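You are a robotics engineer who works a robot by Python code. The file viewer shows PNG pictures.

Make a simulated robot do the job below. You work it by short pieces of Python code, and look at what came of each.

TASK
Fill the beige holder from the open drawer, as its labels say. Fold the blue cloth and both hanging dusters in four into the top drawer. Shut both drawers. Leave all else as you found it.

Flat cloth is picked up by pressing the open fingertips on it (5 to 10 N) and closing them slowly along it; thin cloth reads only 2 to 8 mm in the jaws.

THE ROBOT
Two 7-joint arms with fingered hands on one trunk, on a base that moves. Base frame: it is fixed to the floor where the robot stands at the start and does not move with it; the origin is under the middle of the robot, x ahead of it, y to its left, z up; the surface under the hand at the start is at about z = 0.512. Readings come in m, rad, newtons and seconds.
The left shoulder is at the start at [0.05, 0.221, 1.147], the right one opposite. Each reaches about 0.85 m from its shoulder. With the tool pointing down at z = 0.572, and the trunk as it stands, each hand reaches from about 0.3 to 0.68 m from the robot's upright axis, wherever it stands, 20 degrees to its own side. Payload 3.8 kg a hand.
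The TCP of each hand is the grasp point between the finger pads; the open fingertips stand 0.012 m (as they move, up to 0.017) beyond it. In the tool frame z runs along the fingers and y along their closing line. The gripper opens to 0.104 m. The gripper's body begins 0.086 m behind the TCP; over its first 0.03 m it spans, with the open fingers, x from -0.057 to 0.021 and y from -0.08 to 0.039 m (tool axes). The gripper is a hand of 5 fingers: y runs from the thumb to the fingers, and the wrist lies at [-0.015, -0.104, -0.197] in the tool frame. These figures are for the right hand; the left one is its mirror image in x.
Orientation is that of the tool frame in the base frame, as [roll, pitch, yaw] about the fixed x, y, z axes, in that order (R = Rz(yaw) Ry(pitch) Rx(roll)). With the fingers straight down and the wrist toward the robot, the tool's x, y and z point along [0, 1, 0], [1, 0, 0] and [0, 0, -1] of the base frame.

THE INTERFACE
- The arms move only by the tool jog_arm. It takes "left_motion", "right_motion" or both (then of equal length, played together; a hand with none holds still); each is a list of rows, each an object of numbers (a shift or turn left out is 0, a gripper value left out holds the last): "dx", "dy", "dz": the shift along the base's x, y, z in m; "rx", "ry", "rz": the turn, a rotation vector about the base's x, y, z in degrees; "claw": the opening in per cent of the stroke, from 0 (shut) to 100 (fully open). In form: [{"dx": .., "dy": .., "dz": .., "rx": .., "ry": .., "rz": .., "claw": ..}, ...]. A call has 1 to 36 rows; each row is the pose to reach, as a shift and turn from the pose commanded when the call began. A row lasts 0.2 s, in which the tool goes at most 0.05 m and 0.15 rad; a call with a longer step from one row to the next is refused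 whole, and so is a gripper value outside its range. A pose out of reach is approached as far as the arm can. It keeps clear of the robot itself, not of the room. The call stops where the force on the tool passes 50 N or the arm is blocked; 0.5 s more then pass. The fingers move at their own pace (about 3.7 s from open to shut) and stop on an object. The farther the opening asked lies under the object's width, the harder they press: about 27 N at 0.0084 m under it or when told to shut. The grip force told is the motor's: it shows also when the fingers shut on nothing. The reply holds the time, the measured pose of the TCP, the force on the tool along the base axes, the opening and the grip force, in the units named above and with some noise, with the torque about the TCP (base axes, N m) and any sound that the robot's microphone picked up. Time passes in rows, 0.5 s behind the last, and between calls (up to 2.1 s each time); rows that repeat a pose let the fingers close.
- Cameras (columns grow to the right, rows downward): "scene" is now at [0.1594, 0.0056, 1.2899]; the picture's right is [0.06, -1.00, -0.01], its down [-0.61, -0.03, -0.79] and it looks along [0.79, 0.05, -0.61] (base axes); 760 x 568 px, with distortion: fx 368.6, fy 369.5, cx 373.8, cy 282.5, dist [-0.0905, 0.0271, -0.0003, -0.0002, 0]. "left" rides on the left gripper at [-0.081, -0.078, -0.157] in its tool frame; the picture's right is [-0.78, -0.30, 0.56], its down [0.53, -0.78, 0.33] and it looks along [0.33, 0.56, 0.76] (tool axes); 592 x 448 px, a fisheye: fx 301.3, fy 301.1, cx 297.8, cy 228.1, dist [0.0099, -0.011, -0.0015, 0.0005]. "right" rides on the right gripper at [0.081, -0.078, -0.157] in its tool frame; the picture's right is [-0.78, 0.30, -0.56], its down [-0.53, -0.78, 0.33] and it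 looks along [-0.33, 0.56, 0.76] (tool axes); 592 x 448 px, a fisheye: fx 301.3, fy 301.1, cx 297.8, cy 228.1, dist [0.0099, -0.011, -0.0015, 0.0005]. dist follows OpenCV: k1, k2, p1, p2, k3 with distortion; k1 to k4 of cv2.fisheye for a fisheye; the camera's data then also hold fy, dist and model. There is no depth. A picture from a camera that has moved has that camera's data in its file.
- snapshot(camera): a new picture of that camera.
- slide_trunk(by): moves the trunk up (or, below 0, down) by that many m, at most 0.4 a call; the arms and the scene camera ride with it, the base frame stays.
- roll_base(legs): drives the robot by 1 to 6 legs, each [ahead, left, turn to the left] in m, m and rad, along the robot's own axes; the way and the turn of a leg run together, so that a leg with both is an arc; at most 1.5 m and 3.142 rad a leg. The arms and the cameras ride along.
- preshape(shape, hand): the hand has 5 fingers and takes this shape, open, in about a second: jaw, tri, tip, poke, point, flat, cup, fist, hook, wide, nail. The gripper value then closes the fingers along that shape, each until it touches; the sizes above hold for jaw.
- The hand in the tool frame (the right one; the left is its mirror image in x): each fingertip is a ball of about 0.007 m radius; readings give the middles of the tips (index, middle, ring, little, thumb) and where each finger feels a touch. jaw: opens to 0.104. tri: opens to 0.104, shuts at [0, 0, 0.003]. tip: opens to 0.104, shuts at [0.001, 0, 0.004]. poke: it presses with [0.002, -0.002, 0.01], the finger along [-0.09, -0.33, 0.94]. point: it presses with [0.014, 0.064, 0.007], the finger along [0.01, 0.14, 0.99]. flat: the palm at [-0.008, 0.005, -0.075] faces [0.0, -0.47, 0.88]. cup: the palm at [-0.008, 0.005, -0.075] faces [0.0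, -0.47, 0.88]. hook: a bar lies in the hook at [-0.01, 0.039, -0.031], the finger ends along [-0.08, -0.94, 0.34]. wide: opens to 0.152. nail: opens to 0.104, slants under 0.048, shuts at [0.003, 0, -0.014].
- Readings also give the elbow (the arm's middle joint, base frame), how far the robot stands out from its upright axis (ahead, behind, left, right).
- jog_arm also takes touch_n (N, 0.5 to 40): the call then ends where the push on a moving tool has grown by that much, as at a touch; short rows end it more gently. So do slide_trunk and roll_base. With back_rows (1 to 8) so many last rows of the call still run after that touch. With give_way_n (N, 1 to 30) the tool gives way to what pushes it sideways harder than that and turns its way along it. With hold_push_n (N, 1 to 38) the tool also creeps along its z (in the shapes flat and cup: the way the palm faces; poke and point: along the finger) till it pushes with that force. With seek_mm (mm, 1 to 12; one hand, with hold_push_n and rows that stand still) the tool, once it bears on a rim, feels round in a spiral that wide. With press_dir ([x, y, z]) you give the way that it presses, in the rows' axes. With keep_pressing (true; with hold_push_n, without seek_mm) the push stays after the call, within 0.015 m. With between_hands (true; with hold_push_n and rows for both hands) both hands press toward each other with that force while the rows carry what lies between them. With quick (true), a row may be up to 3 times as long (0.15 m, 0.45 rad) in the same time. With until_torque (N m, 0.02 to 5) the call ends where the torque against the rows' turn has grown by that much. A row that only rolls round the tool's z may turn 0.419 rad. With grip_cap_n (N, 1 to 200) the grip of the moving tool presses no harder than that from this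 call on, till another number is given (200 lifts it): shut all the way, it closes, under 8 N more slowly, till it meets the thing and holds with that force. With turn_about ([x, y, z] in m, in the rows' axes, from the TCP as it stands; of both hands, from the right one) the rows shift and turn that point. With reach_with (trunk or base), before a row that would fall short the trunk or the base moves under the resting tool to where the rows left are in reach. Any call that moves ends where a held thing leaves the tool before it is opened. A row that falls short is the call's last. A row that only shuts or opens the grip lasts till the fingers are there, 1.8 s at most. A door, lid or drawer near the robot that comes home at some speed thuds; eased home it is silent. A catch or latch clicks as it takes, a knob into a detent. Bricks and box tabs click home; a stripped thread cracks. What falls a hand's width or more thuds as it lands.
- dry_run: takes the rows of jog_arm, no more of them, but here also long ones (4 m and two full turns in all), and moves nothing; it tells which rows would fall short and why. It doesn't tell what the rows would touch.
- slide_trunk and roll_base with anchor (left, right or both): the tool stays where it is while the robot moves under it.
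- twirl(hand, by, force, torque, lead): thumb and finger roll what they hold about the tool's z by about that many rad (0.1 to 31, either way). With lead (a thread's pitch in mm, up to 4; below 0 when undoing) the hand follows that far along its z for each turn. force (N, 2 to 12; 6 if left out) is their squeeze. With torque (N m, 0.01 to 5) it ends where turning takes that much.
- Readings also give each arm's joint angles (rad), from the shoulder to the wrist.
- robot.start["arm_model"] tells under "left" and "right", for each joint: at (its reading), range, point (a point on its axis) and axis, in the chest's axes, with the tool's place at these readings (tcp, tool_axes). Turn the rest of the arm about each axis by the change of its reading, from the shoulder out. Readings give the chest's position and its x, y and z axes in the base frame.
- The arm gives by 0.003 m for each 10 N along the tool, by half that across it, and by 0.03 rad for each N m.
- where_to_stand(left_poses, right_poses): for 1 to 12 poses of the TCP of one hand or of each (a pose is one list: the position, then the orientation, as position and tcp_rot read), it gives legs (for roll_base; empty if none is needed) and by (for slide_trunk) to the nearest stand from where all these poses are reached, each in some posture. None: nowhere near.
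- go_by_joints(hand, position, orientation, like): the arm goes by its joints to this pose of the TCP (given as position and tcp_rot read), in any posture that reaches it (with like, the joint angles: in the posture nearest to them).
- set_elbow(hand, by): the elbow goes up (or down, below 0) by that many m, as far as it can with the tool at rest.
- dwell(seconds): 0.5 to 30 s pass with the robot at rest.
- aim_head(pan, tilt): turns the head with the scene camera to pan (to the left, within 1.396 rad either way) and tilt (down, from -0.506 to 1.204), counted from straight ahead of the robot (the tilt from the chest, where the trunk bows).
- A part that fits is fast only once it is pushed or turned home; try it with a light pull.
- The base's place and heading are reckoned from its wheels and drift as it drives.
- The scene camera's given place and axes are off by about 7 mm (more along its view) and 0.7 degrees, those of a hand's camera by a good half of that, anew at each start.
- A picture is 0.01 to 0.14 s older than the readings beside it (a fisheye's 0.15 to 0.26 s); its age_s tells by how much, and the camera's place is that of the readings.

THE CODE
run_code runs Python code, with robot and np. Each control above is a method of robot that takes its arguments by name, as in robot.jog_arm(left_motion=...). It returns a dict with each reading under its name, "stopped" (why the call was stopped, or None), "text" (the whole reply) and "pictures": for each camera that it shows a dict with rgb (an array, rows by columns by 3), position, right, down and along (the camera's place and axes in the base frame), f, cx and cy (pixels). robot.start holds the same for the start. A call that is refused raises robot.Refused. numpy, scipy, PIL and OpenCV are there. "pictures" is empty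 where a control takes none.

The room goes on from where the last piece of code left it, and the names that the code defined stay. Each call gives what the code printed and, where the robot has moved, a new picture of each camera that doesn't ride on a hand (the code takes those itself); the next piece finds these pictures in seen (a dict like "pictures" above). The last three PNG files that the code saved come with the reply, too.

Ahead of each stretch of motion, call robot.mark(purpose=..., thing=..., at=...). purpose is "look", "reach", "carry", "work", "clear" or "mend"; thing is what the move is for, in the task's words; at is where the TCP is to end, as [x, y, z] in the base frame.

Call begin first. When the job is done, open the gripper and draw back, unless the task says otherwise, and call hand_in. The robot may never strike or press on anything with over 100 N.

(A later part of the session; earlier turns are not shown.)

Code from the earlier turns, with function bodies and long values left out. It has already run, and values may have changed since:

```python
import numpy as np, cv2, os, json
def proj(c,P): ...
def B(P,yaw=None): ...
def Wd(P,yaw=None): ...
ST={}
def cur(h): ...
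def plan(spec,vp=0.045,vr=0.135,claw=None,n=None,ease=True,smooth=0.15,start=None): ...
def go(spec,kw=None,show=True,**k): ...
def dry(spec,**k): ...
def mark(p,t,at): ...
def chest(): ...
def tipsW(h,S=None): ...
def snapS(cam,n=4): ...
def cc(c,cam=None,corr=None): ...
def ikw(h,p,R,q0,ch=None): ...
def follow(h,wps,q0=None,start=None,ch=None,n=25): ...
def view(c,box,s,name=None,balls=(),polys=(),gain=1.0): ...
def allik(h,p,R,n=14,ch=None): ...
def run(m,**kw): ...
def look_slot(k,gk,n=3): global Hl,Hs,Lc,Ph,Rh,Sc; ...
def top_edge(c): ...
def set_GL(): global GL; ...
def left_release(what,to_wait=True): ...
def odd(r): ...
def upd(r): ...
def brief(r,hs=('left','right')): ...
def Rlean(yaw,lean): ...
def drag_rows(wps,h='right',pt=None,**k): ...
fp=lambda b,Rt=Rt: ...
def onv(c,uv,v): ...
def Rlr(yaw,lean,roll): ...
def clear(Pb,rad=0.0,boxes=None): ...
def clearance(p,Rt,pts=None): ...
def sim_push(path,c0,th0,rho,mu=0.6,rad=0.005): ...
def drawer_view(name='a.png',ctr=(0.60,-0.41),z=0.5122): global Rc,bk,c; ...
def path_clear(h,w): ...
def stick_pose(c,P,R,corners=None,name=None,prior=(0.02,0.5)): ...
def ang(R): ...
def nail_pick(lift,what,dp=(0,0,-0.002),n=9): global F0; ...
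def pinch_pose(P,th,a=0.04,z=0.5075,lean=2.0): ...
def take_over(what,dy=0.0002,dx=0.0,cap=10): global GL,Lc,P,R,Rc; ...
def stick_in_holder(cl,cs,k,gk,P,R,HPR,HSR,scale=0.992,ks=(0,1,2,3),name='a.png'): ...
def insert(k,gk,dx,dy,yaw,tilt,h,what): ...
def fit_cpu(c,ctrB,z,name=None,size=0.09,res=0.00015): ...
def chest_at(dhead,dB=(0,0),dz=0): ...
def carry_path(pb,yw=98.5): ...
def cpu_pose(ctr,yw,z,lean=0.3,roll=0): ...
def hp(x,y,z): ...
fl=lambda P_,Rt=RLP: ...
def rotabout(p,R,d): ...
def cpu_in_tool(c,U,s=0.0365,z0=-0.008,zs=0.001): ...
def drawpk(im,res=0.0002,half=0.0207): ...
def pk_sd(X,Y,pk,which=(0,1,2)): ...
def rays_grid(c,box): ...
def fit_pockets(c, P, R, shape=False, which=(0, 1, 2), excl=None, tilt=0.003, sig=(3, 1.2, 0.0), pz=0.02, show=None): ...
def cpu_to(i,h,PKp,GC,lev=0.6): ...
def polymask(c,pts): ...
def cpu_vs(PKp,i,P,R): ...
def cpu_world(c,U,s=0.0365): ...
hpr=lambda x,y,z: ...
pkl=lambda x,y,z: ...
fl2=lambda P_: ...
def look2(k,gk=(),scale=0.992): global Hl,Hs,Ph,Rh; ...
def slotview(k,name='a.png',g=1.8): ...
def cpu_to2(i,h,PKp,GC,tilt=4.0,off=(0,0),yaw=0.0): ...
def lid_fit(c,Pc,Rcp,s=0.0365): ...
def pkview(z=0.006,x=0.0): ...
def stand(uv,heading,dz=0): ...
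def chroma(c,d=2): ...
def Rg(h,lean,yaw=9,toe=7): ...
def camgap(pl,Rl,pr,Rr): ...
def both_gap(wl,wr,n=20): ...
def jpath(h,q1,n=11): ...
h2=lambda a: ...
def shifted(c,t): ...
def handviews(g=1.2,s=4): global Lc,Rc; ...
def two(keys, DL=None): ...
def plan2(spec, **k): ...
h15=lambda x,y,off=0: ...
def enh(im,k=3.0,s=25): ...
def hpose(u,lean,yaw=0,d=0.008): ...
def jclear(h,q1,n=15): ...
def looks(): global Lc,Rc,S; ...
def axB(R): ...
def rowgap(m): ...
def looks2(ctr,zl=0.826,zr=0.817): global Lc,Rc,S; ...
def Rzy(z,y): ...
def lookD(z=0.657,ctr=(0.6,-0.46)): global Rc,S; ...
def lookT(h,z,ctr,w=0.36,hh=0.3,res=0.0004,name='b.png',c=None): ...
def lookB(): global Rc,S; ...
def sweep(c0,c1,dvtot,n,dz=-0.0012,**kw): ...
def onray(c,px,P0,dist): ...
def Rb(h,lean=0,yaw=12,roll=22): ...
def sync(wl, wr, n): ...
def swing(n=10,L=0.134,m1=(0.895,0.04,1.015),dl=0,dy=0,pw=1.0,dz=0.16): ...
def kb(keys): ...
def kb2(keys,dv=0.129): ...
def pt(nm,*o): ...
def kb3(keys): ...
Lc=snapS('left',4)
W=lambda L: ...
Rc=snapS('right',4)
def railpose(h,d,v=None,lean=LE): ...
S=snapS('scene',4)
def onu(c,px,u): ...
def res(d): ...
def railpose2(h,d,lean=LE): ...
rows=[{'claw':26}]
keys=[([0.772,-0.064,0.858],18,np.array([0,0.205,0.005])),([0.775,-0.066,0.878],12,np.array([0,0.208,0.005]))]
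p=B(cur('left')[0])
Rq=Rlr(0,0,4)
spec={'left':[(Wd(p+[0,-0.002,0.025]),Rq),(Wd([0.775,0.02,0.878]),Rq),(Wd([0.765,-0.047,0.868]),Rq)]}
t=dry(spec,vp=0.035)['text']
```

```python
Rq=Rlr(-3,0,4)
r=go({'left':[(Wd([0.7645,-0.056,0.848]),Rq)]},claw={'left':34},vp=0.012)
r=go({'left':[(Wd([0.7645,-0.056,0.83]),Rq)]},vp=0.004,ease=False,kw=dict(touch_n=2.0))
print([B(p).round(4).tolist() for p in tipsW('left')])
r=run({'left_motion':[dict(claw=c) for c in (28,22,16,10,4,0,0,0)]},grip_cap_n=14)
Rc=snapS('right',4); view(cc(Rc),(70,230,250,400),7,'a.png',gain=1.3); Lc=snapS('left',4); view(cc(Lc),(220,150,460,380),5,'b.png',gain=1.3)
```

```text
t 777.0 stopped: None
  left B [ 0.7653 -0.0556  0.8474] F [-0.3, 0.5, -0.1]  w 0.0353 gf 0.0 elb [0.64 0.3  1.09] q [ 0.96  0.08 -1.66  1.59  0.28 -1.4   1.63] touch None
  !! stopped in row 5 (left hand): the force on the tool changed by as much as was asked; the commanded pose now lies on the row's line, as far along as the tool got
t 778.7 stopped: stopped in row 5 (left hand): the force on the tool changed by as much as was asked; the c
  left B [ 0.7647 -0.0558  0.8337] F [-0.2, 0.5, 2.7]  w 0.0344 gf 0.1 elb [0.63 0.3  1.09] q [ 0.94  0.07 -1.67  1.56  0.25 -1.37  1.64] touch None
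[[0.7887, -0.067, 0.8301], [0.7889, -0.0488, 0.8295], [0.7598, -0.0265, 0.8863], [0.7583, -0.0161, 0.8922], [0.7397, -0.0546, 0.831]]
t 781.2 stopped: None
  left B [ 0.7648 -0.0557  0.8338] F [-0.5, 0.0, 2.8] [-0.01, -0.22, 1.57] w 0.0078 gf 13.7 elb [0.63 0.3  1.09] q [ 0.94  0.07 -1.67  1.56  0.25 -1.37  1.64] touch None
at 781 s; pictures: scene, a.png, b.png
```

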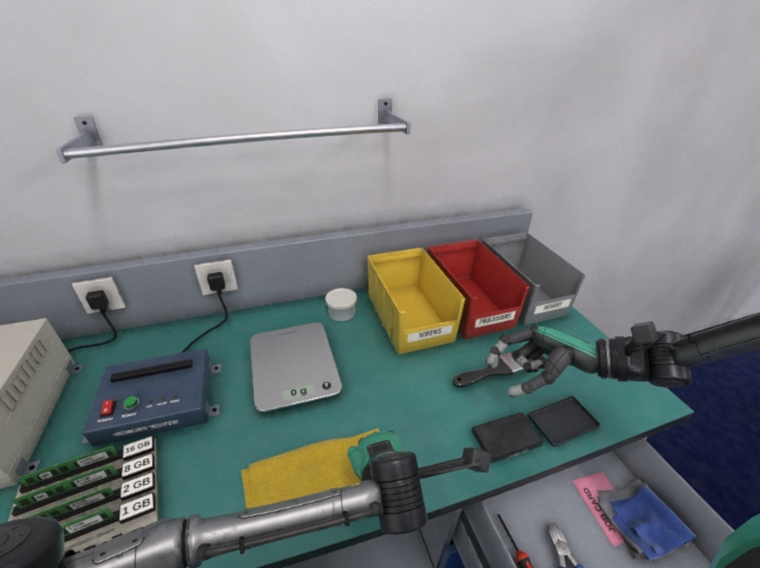

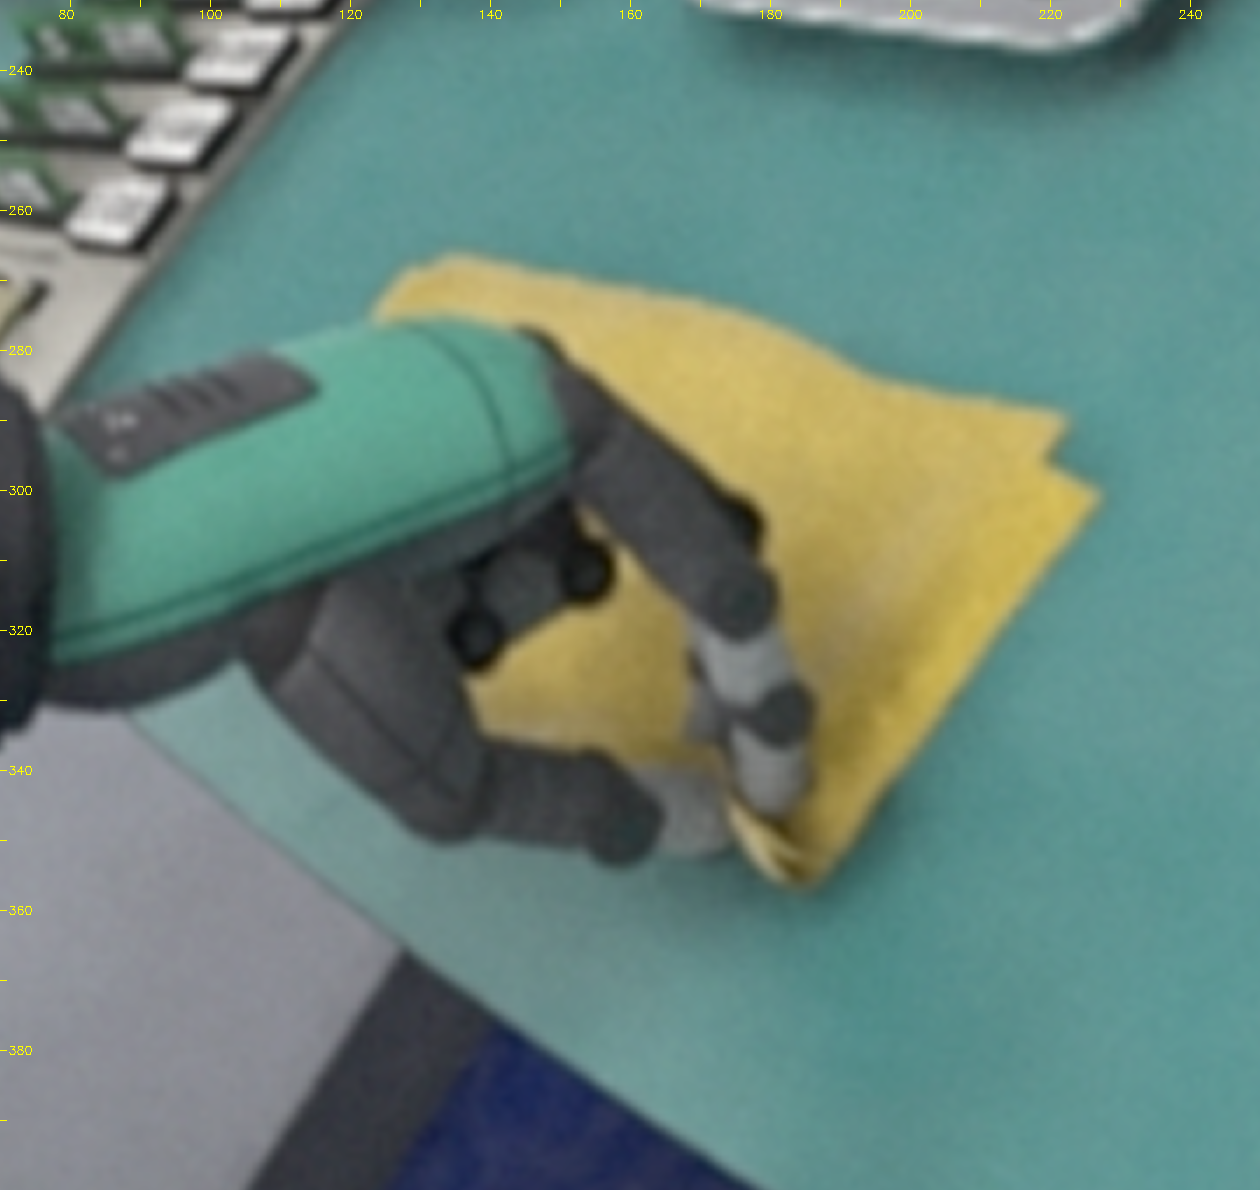

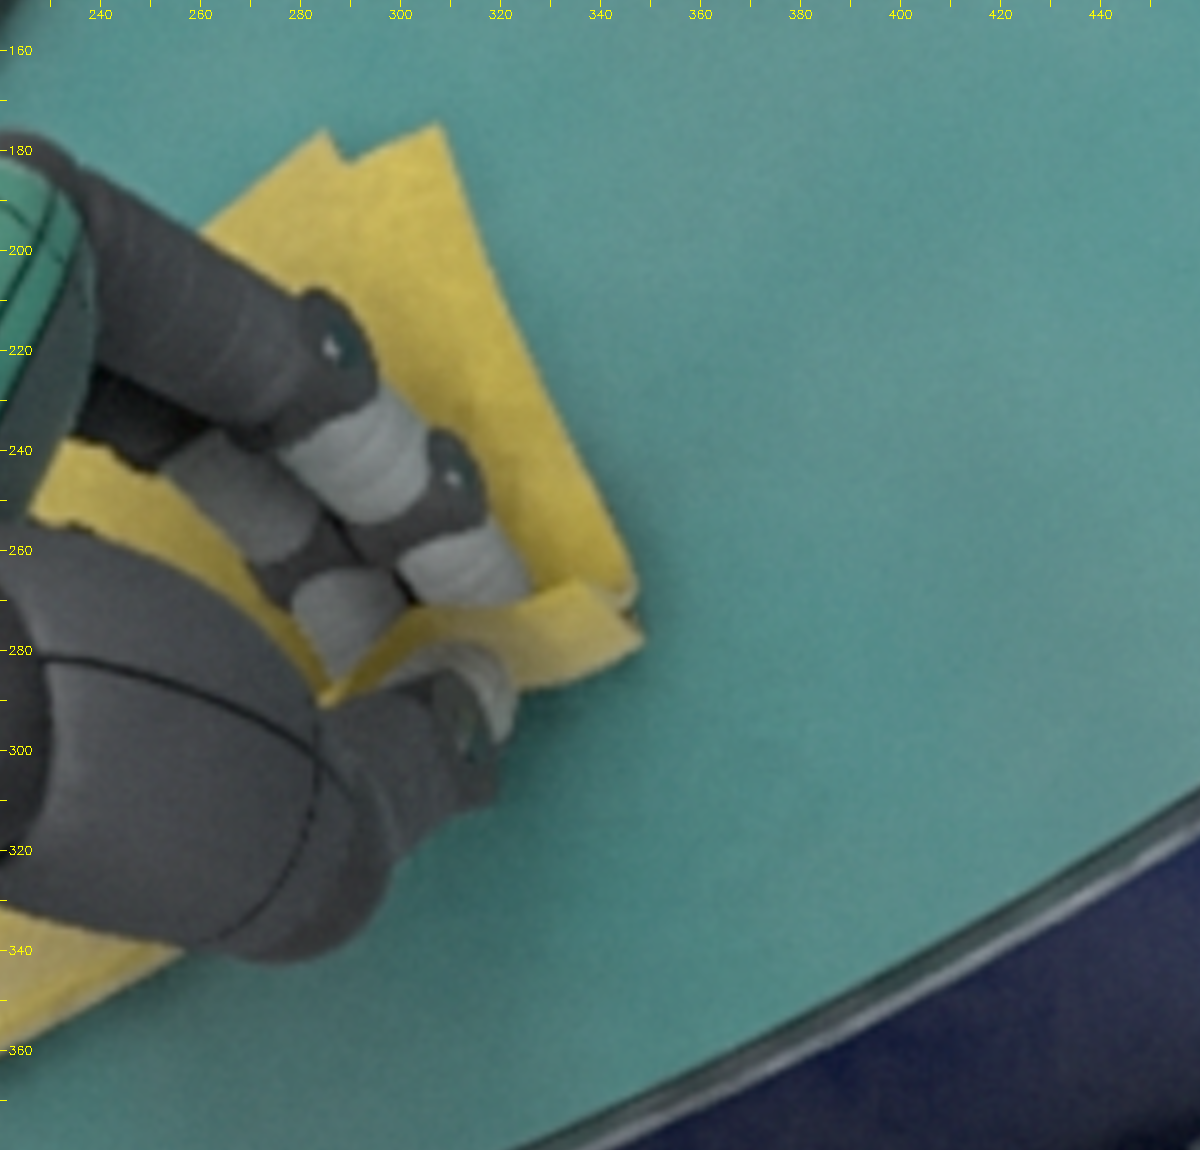

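```python
spec={'left':[(Wd([0.778,-0.052,0.878]),Rlr(-2,0,16)),(Wd([0.812,-0.044,0.937]),Rlr(0,0,38))]}
t=dry(spec,vp=0.02)['text']
if t.startswith('every row'):
    mark('work','hanging duster',spec['left'][-1][0]); r=go(spec,vp=0.02)
    looks2(None); view(cc(Rc),(70,190,270,400),6.5,'b.png',gain=1.2); view(cc(Lc),(230,170,470,410),5.5,'c.png',gain=1.2)
```

```text
7 rows: every row is in reach
left fingertips at the last pose, as now bent (base frame): [[0.816, 0.104, 0.938], [0.812, 0.117, 0.929], [0.79, 0.168, 0.972], [0.787, 0.18, 0.968], [0.801, 0.108, 0.936]]
t 783.4 stopped: None
  left B [ 0.8118 -0.0442  0.9359] F [0.0, -0.5, -0.7]  w 0.0069 gf 13.6 elb [0.62 0.41 1.09] q [ 0.89  0.44 -1.42  1.86  0.26 -0.93  1.81] touch None
at 783 s; pictures: scene, a.png, b.png, c.png
```

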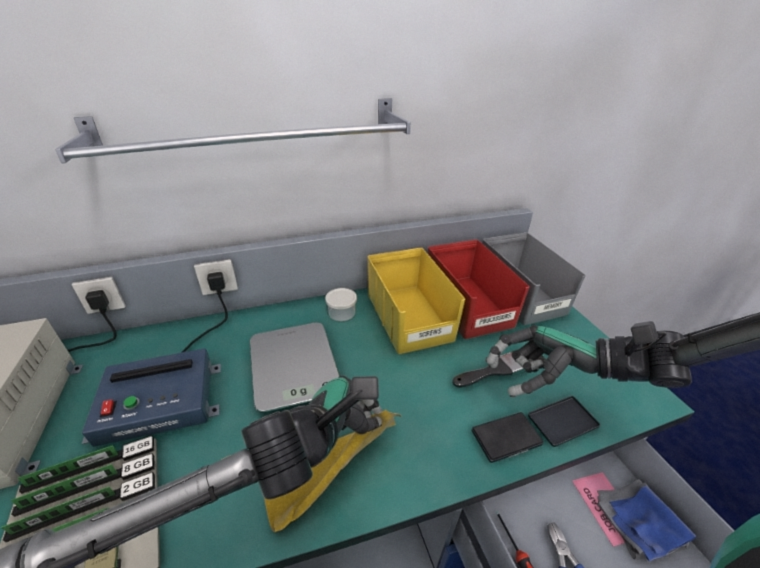

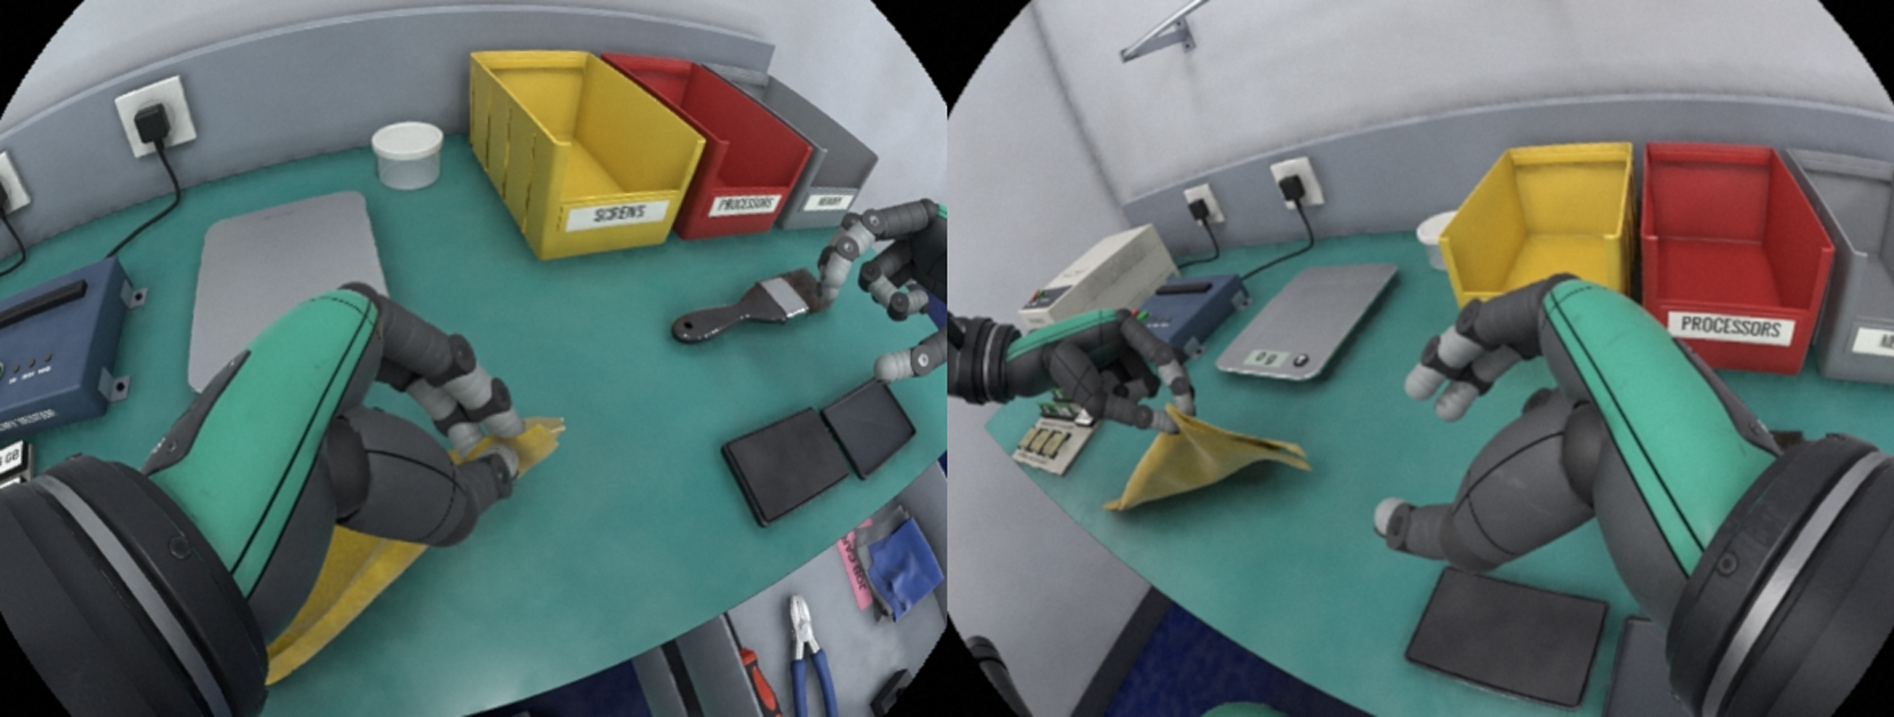

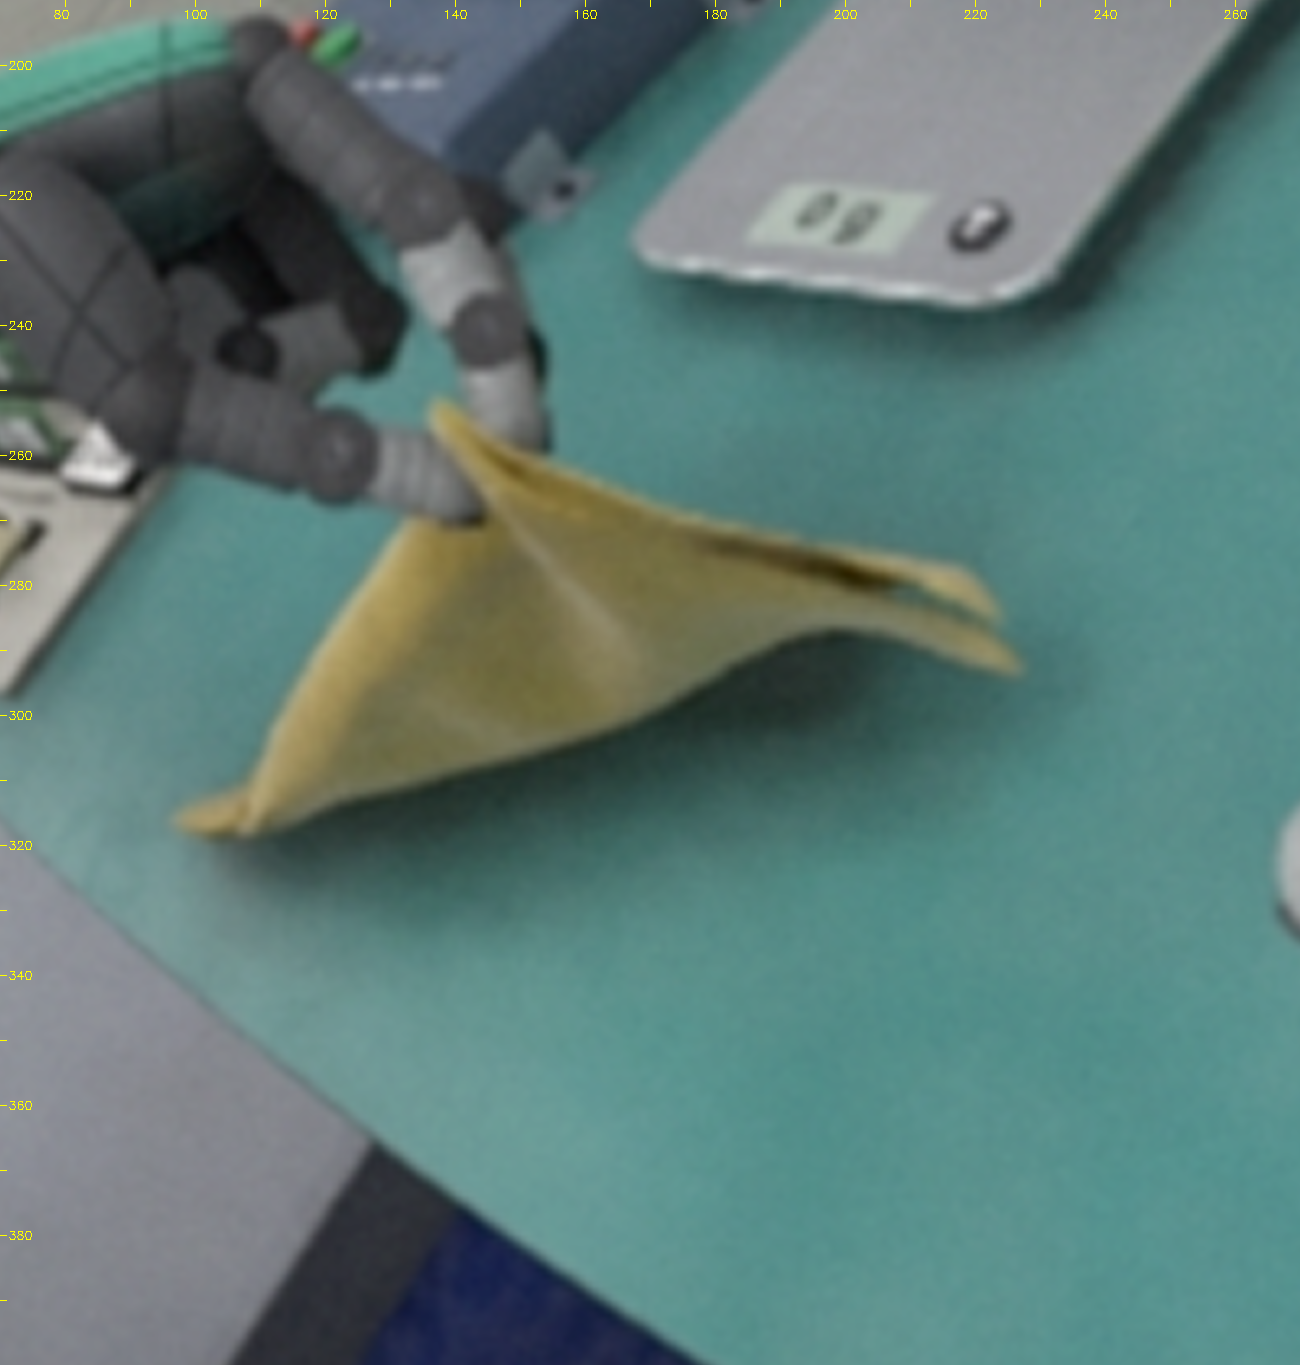

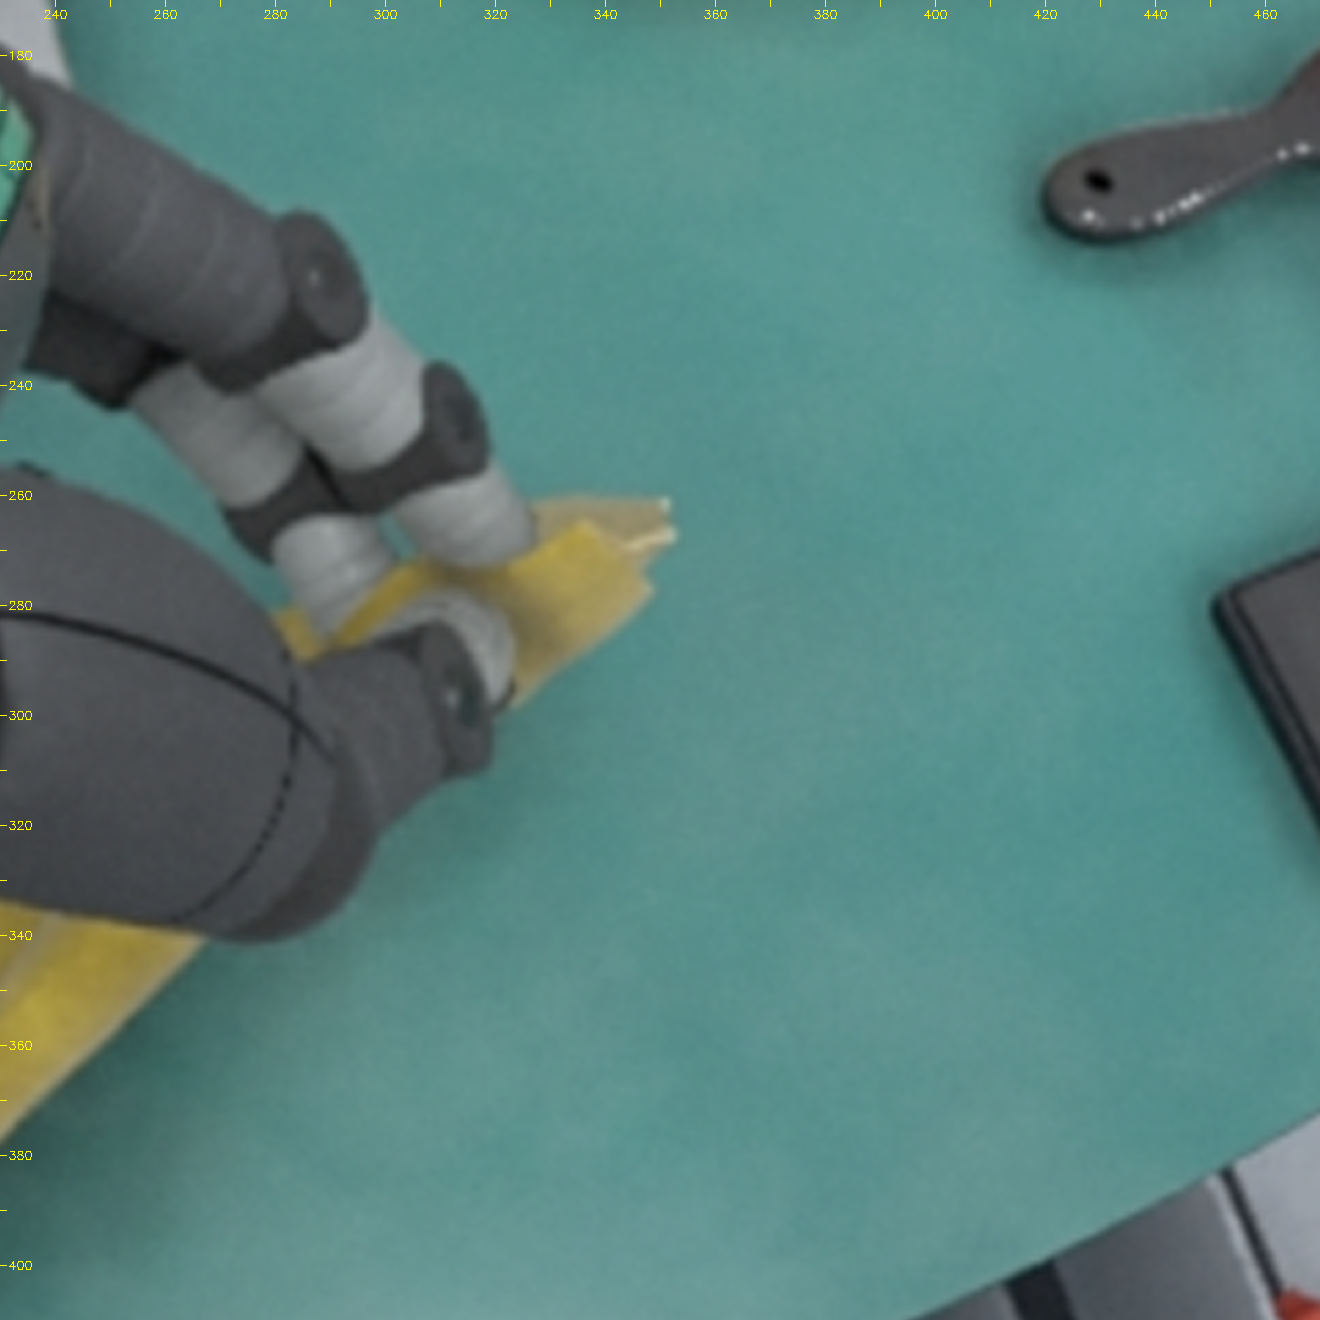

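```python
cl,cr,cs=cc(Lc),cc(Rc),cc(S)
dl2=np.array([0.006,0.002,0.006])   # left minus right frame over the bench
cl2=dict(cl); cl2['position']=np.array(cl['position'])-Wd(dl2)
view(cs,(340,385,420,455),14,'a.png',gain=1.2)
A=pt('crest',(cl2,(336.5,264.5)),(cr,(137.5,251.5)))
C1=pt('corner upper',(cl2,(351.5,261.5)),(cr,(223.5,285))); C2=pt('corner lower',(cl2,(352.5,267.5)),(cr,(227,293)))
pt('corner s',(cs,(399,414.5)),(cr,(227,293)))
pt('left fold end',(cs,(275,531)),(cr,(97,316)))
print(B(cr['position']))
```

```text
crest [ 0.8039 -0.0615  0.9544] [0.0001, 0.0001]
corner upper [ 0.8457 -0.1082  0.8623] [0.002, 0.002]
corner lower [ 0.8428 -0.1105  0.8522] [0.0031, 0.0031]
corner s [ 0.8499 -0.1049  0.8502] [0.0084, 0.0084]
left fold end [0.7337 0.1288 0.8348] [0.0005, 0.0005]
[ 0.7033 -0.3465  1.1088]
at 783 s; pictures: a.png
```

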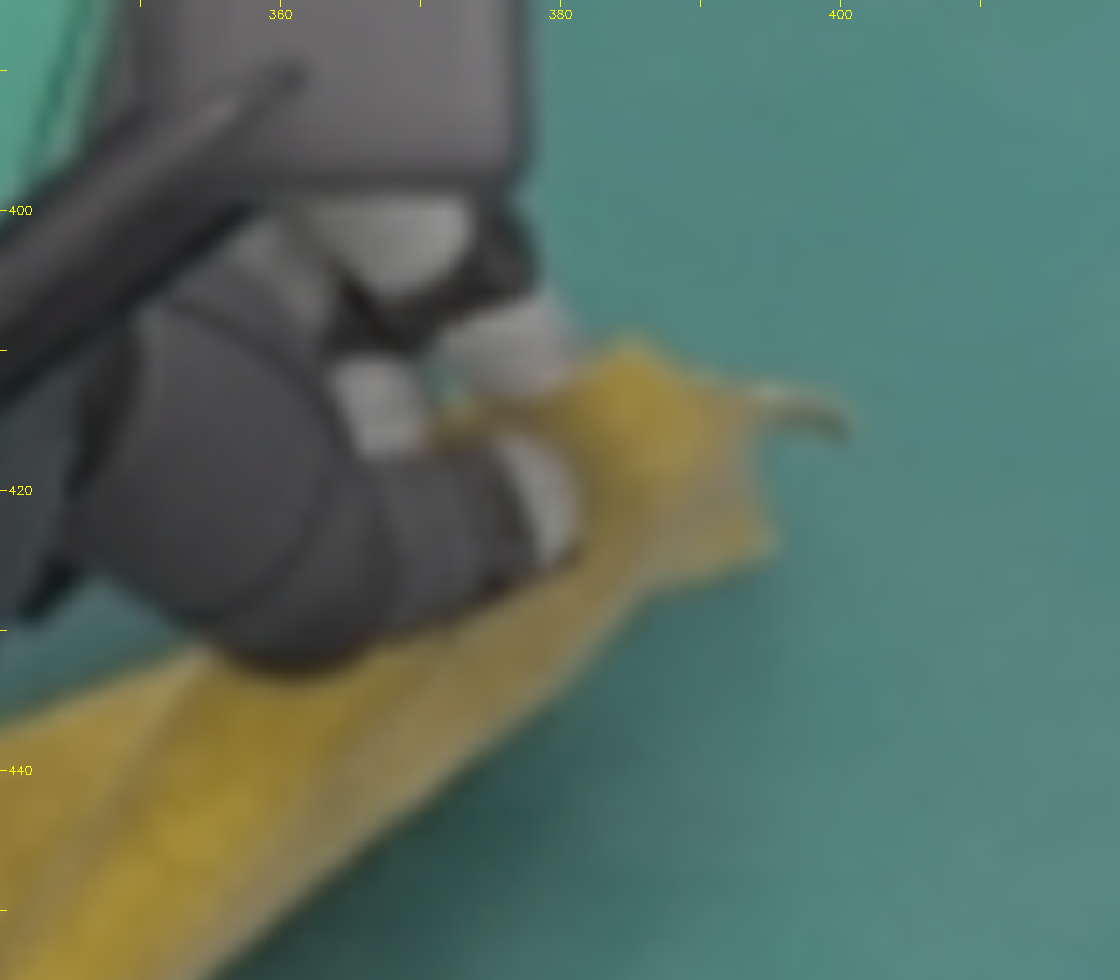

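```python
pt('lower',(cl2,(348.5,277.5)),(cr,(227,293))); pt('upper',(cl2,(352.5,267.5)),(cr,(223.5,285)))
zt=np.array([-0.08,0.85,-0.52]); zt/=np.linalg.norm(zt); yt=np.array([0.93,0.24,0.26])
Rs=Rzy(zt,yt); M=np.array([0.820,-0.083,0.903]); G=M+0.026*zt
print('M in right cam',proj(cr,Wd(M)),axB(Rs))
spec={'right':[(Wd(M-0.08*zt),Rs),(Wd(M-0.028*zt),Rs)]}
t=dry(spec,vp=0.03)['text']; print(camgap(*cur('left'),Wd(G),Rs))
up=[([0.815,-0.045,0.95],(12,6,-40)),([0.81,-0.035,1.02],(6,5,-20)),([0.81,-0.05,1.08],(0,3,-6))]
carry=[([0.78,-0.17,1.09],(20,-3,0)),([0.69,-0.30,1.085],(45,-6,0)),([0.625,-0.335,1.0],(75,-8,0))]
t2=dry({'right':spec['right']+[(Wd(G),Rs)]+W(up+carry)})['text']
if t.startswith('every row'):
    mark('reach','hanging duster',Wd(G)); r=go(spec,vp=0.03,claw={'right':44})
    looks2(None); view(cc(Rc),(150,170,390,400),5.5,'b.png',gain=1.2)
    tp=[Wd(G)+Rs.apply(p) for p in ([0.006,0.03,0.003],[-0.011,0.03,0.003],[0,-0.03,0.003])]
    print([np.round(proj(cc(Rc),p),1) for p in tp],proj(cc(Rc),Wd(G)),proj(cc(Rc),Wd(M)))
```

```text
lower [ 0.8414 -0.1059  0.8456] [0.0013, 0.0013]
upper [ 0.8432 -0.1079  0.8609] [0.0009, 0.0009]
M in right cam [181.5337 274.6449] [[-0.35  0.47  0.81]
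 [ 0.93  0.25  0.26]
 [-0.08  0.85 -0.52]]
7 rows: right hand would fall short: row 4, 5, 6, 7 (row 4: joint 1 at its end (1 is at the shoulder); short by 0.013 m and 0.035 rad; another posture of the arm reaches the last pose; with reach_with the robot looks for a place from which the rows are in reach)
right fingertips at the last pose, as now bent (base frame): [[0.848, 0.07, 0.93], [0.854, 0.063, 0.914], [0.845, -0.007, 0.924], [0.851, -0.017, 0.918], [0.801, 0.041, 0.908]]
0.087
24 rows: right hand would fall short: row 3, 4, 5, 6, 11, 12, 13, 14, 15, 16 (row 3: joint 1 at its end (1 is at the shoulder); short by 0.023 m and 0.052 rad; another posture of the arm reaches the last pose; with reach_with the robot looks for a place from which the rows are in reach)
right fingertips at the last pose, as now bent (base frame): [[0.67, -0.182, 0.992], [0.688, -0.184, 0.991], [0.702, -0.212, 1.055], [0.713, -0.212, 1.062], [0.675, -0.241, 1.001]]
at 783 s; pictures: scene
```

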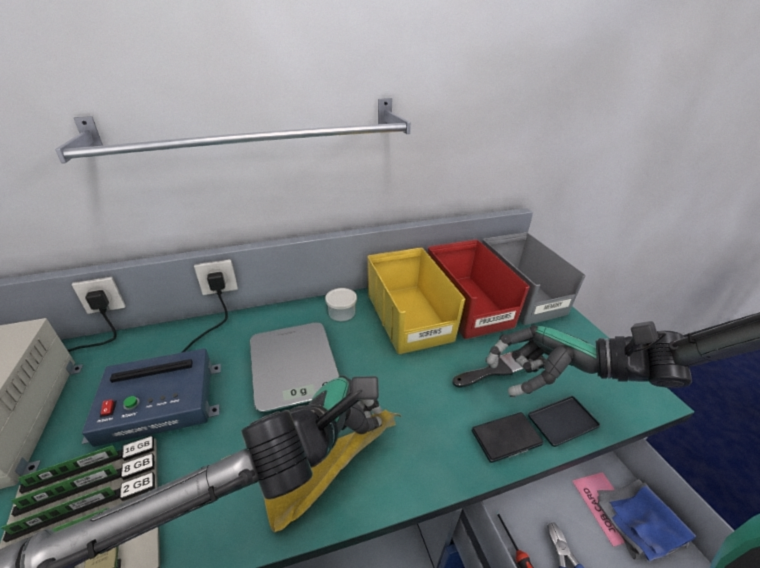

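```python
pre=Wd(M-0.08*zt)
sol=allik('right',Wd(G),Rs,n=40); seen_q=[]
for mg,q,el in sol:
    if any(np.abs(q-s).max()<0.25 for s in seen_q): continue
    seen_q.append(q)
    q2,w,mm,ze,_=follow('right',W(up+carry),q0=q,start=(Wd(G),Rs))
    qp,e,_=ikw('right',pre,Rs,q)
    print(mg,q,el,'| carry worst',round(w,4),'margin',round(mm,2),'end',q2.round(2),'| pre',qp.round(2),'dq',np.abs(qp-np.array(ST['right_joint angles'])).max().round(2))
```

```text
0.93 [ 0.89  1.11 -1.64  1.57  0.36  0.56  1.63] [ 0.52 -0.38  1.17] | carry worst 0.0002 margin 0.05 end [ 2.44  2.29 -2.23  2.12  1.64 -1.72 -1.25] | pre [ 1.07  1.29 -1.72  1.55  0.22  0.74  1.86] dq 1.89
0.9 [-0.04  0.5  -0.08  1.57  1.82 -0.95 -0.51] [ 0.42 -0.27  1.01] | carry worst 0.0002 margin 0.13 end [-0.51  0.74  0.85  2.12  1.53 -1.88 -1.25] | pre [-0.02  0.65  0.07  1.55  1.94 -1.1  -0.46] dq 2.05
0.64 [-0.03  0.24  0.15  1.57  1.54 -1.18 -0.48] [ 0.42 -0.21  0.99] | carry worst 0.0001 margin 0.05 end [-0.42  0.68  0.83  2.12  1.47 -1.96 -1.26] | pre [ 0.04  0.39  0.29  1.55  1.65 -1.33 -0.41] dq 2.24
0.55 [ 0.08  0.84 -0.47  1.57  2.31 -0.67 -0.71] [ 0.44 -0.34  1.07] | carry worst 0.0002 margin 0.14 end [ 1.    2.06 -1.36  2.12  2.2  -1.05 -1.5 ] | pre [ 0.05  1.01 -0.31  1.55  2.44 -0.84 -0.69] dq 2.27
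0.45 [ 0.    0.68 -0.27  1.57 -1.09  0.79  2.55] [ 0.43 -0.31  1.04] | carry worst 0.0002 margin 0.05 end [ 2.44  2.29 -2.23  2.12  1.64 -1.72 -1.25] | pre [-0.01  0.84 -0.11  1.55 -0.96  0.95  2.59] dq 1.85
0.34 [ 1.33  1.03 -2.22  1.57  0.82  0.67  1.34] [ 0.57 -0.37  1.21] | carry worst 0.0002 margin 0.14 end [ 1.95  2.12 -1.98  2.12  1.85 -1.42 -1.3 ] | pre [ 1.59  1.21 -2.38  1.55  0.57  0.8   1.64] dq 2.41
0.28 [ 0.2   0.95 -0.69  1.57  2.58 -0.59 -0.88] [ 0.46 -0.36  1.09] | carry worst 0.0002 margin 0.14 end [ 1.37  2.05 -1.6   2.12  2.05 -1.18 -1.4 ] | pre [ 0.18  1.14 -0.56  1.55  2.7  -0.77 -0.84] dq 2.42
0.26 [ 0.1  -0.14  0.51  1.57  1.15 -1.53 -0.56] [ 0.45 -0.11  0.98] | carry worst 0.0002 margin 0.05 end [-0.42  0.68  0.83  2.12  1.47 -1.96 -1.26] | pre [ 0.21  0.04  0.62  1.55  1.25 -1.69 -0.45] dq 2.59
0.13 [ 1.47  0.96 -2.43  1.57 -2.15 -0.74 -1.89] [ 0.59 -0.36  1.23] | carry worst 0.0645 margin 0.05 end [-0.23  2.52 -0.83  2.09 -2.81 -0.77 -2.53] | pre [ 1.68  1.17 -2.51  1.55 -2.49 -0.82 -1.55] dq 3.38
0.07 [ 1.51 -0.25  2.5   1.57 -0.75 -1.81 -1.76] [ 0.69 -0.08  1.22] | carry worst 0.1309 margin 0.05 end [ 2.53  0.26  2.26  2.12 -2.23 -1.02 -2.95] | pre [ 1.57 -0.1   2.35  1.55 -0.87 -1.94 -1.67] dq 3.25
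0.06 [ 1.51 -0.24  2.5   1.57  2.38  1.81  1.38] [ 0.69 -0.08  1.22] | carry worst 0.131 margin 0.05 end [2.45 0.19 2.23 2.12 1.   1.1  0.13] | pre [ 1.57 -0.1   2.36  1.55  2.26  1.94  1.47] dq 2.54
0.06 [ 0.26 -0.34  0.78  1.58  0.89 -1.73 -0.68] [ 0.49 -0.05  1.  ] | carry worst 0.0523 margin 0.05 end [-0.42  0.68  0.83  2.12  1.47 -1.96 -1.26] | pre [ 0.38 -0.15  0.86  1.55  0.97 -1.89 -0.55] dq 2.79
at 783 s; pictures: none, as the robot has not moved
```

```python
q0=np.array(ST['right_joint angles'])
for qs in ([1.07,1.29,-1.72,1.55,0.22,0.74,1.86],[0.5,1.3,-1.1,1.55,-0.1,0.7,2.1],[0.2,1.35,-0.75,1.55,-0.2,0.7,2.2]):
    qp,e,pts=ikw('right',pre,Rs,np.array(qs)); print(qp.round(2),round(e,5),pts[3].round(2)); print(jclear('right',qp,9))
```

```text
[ 1.07  1.29 -1.72  1.55  0.22  0.74  1.86] 2e-05 [ 0.5  -0.41  1.21]
[[ 0.8  -0.26  0.97  0.12  0.27  0.17  0.19]
 [ 0.79 -0.3   0.97  0.13  0.28  0.18  0.2 ]
 [ 0.78 -0.32  0.97  0.13  0.28  0.18  0.2 ]
 [ 0.77 -0.32  0.97  0.12  0.27  0.16  0.19]
 [ 0.78 -0.31  0.95  0.1   0.25  0.15  0.17]
 [ 0.78 -0.28  0.94  0.09  0.24  0.13  0.15]
 [ 0.8  -0.24  0.94  0.08  0.22  0.12  0.14]
 [ 0.81 -0.19  0.94  0.08  0.22  0.12  0.14]
 [ 0.83 -0.15  0.94  0.09  0.23  0.13  0.15]]
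[ 0.54  1.26 -1.06  1.55 -0.09  0.73  2.07] 5e-05 [ 0.47 -0.4   1.18]
[[ 0.8  -0.26  0.97  0.12  0.27  0.17  0.19]
 [ 0.79 -0.29  0.97  0.13  0.28  0.17  0.2 ]
 [ 0.78 -0.3   0.97  0.13  0.28  0.17  0.2 ]
 [ 0.78 -0.3   0.97  0.12  0.27  0.16  0.19]
 [ 0.78 -0.29  0.96  0.11  0.26  0.15  0.18]
 [ 0.78 -0.26  0.95  0.1   0.24  0.14  0.16]
 [ 0.8  -0.23  0.94  0.09  0.24  0.13  0.15]
 [ 0.81 -0.19  0.94  0.09  0.23  0.13  0.14]
 [ 0.83 -0.15  0.94  0.09  0.23  0.13  0.15]]
[ 0.3   1.2  -0.75  1.55 -0.29  0.74  2.2 ] 1e-05 [ 0.46 -0.4   1.16]
[[ 0.8  -0.26  0.97  0.12  0.27  0.17  0.19]
 [ 0.79 -0.28  0.97  0.12  0.28  0.17  0.2 ]
 [ 0.78 -0.29  0.97  0.12  0.28  0.17  0.19]
 [ 0.78 -0.28  0.97  0.12  0.27  0.16  0.19]
 [ 0.78 -0.27  0.96  0.11  0.26  0.15  0.18]
 [ 0.78 -0.25  0.95  0.1   0.25  0.14  0.16]
 [ 0.79 -0.23  0.95  0.09  0.24  0.13  0.15]
 [ 0.81 -0.19  0.94  0.09  0.23  0.13  0.14]
 [ 0.83 -0.15  0.94  0.09  0.23  0.13  0.15]]
at 783 s; pictures: none, as the robot has not moved
```

```python
mark('reach','hanging duster',Wd(G))
qp=[0.54,1.26,-1.06,1.55,-0.09,0.73,2.07]; pre=Wd(M-0.065*zt)
r=upd(robot.go_by_joints(hand='right',position=pre.tolist(),orientation=Rs.as_euler('xyz').tolist(),like=qp)); brief(r,('right',))
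t2=dry({'right':[(Wd(G),Rs)]+W(up+carry)})['text']
looks2(None); view(cc(Rc),(130,170,390,400),5.5,'b.png',gain=1.2)
tp=[Wd(G)+Rs.apply(p) for p in ([0.006,0.028,0.003],[-0.011,0.028,0.003],[0,-0.028,0.003])]
print([np.round(proj(cc(Rc),p),1) for p in tp],proj(cc(Rc),Wd(G)),proj(cc(Rc),Wd(M)))
```

```text
t 786.3 stopped: None
  right B [ 0.8254 -0.138   0.9372] F [-0.8, 0.1, 1.1]  w 0.0396 gf 0.0 elb [ 0.48 -0.4   1.17] q [ 0.52  1.24 -1.06  1.56 -0.1   0.7   2.06] touch None
21 rows: every row is in reach
right fingertips at the last pose, as now bent (base frame): [[0.67, -0.182, 0.992], [0.688, -0.185, 0.991], [0.702, -0.212, 1.055], [0.713, -0.213, 1.062], [0.675, -0.241, 1.001]]
[array([245. , 271.7]), array([259.9, 280.6]), array([226.9, 329. ])] [240.2039 300.6718] [252.7483 296.5647]
at 786 s; pictures: scene, a.png, b.png
```

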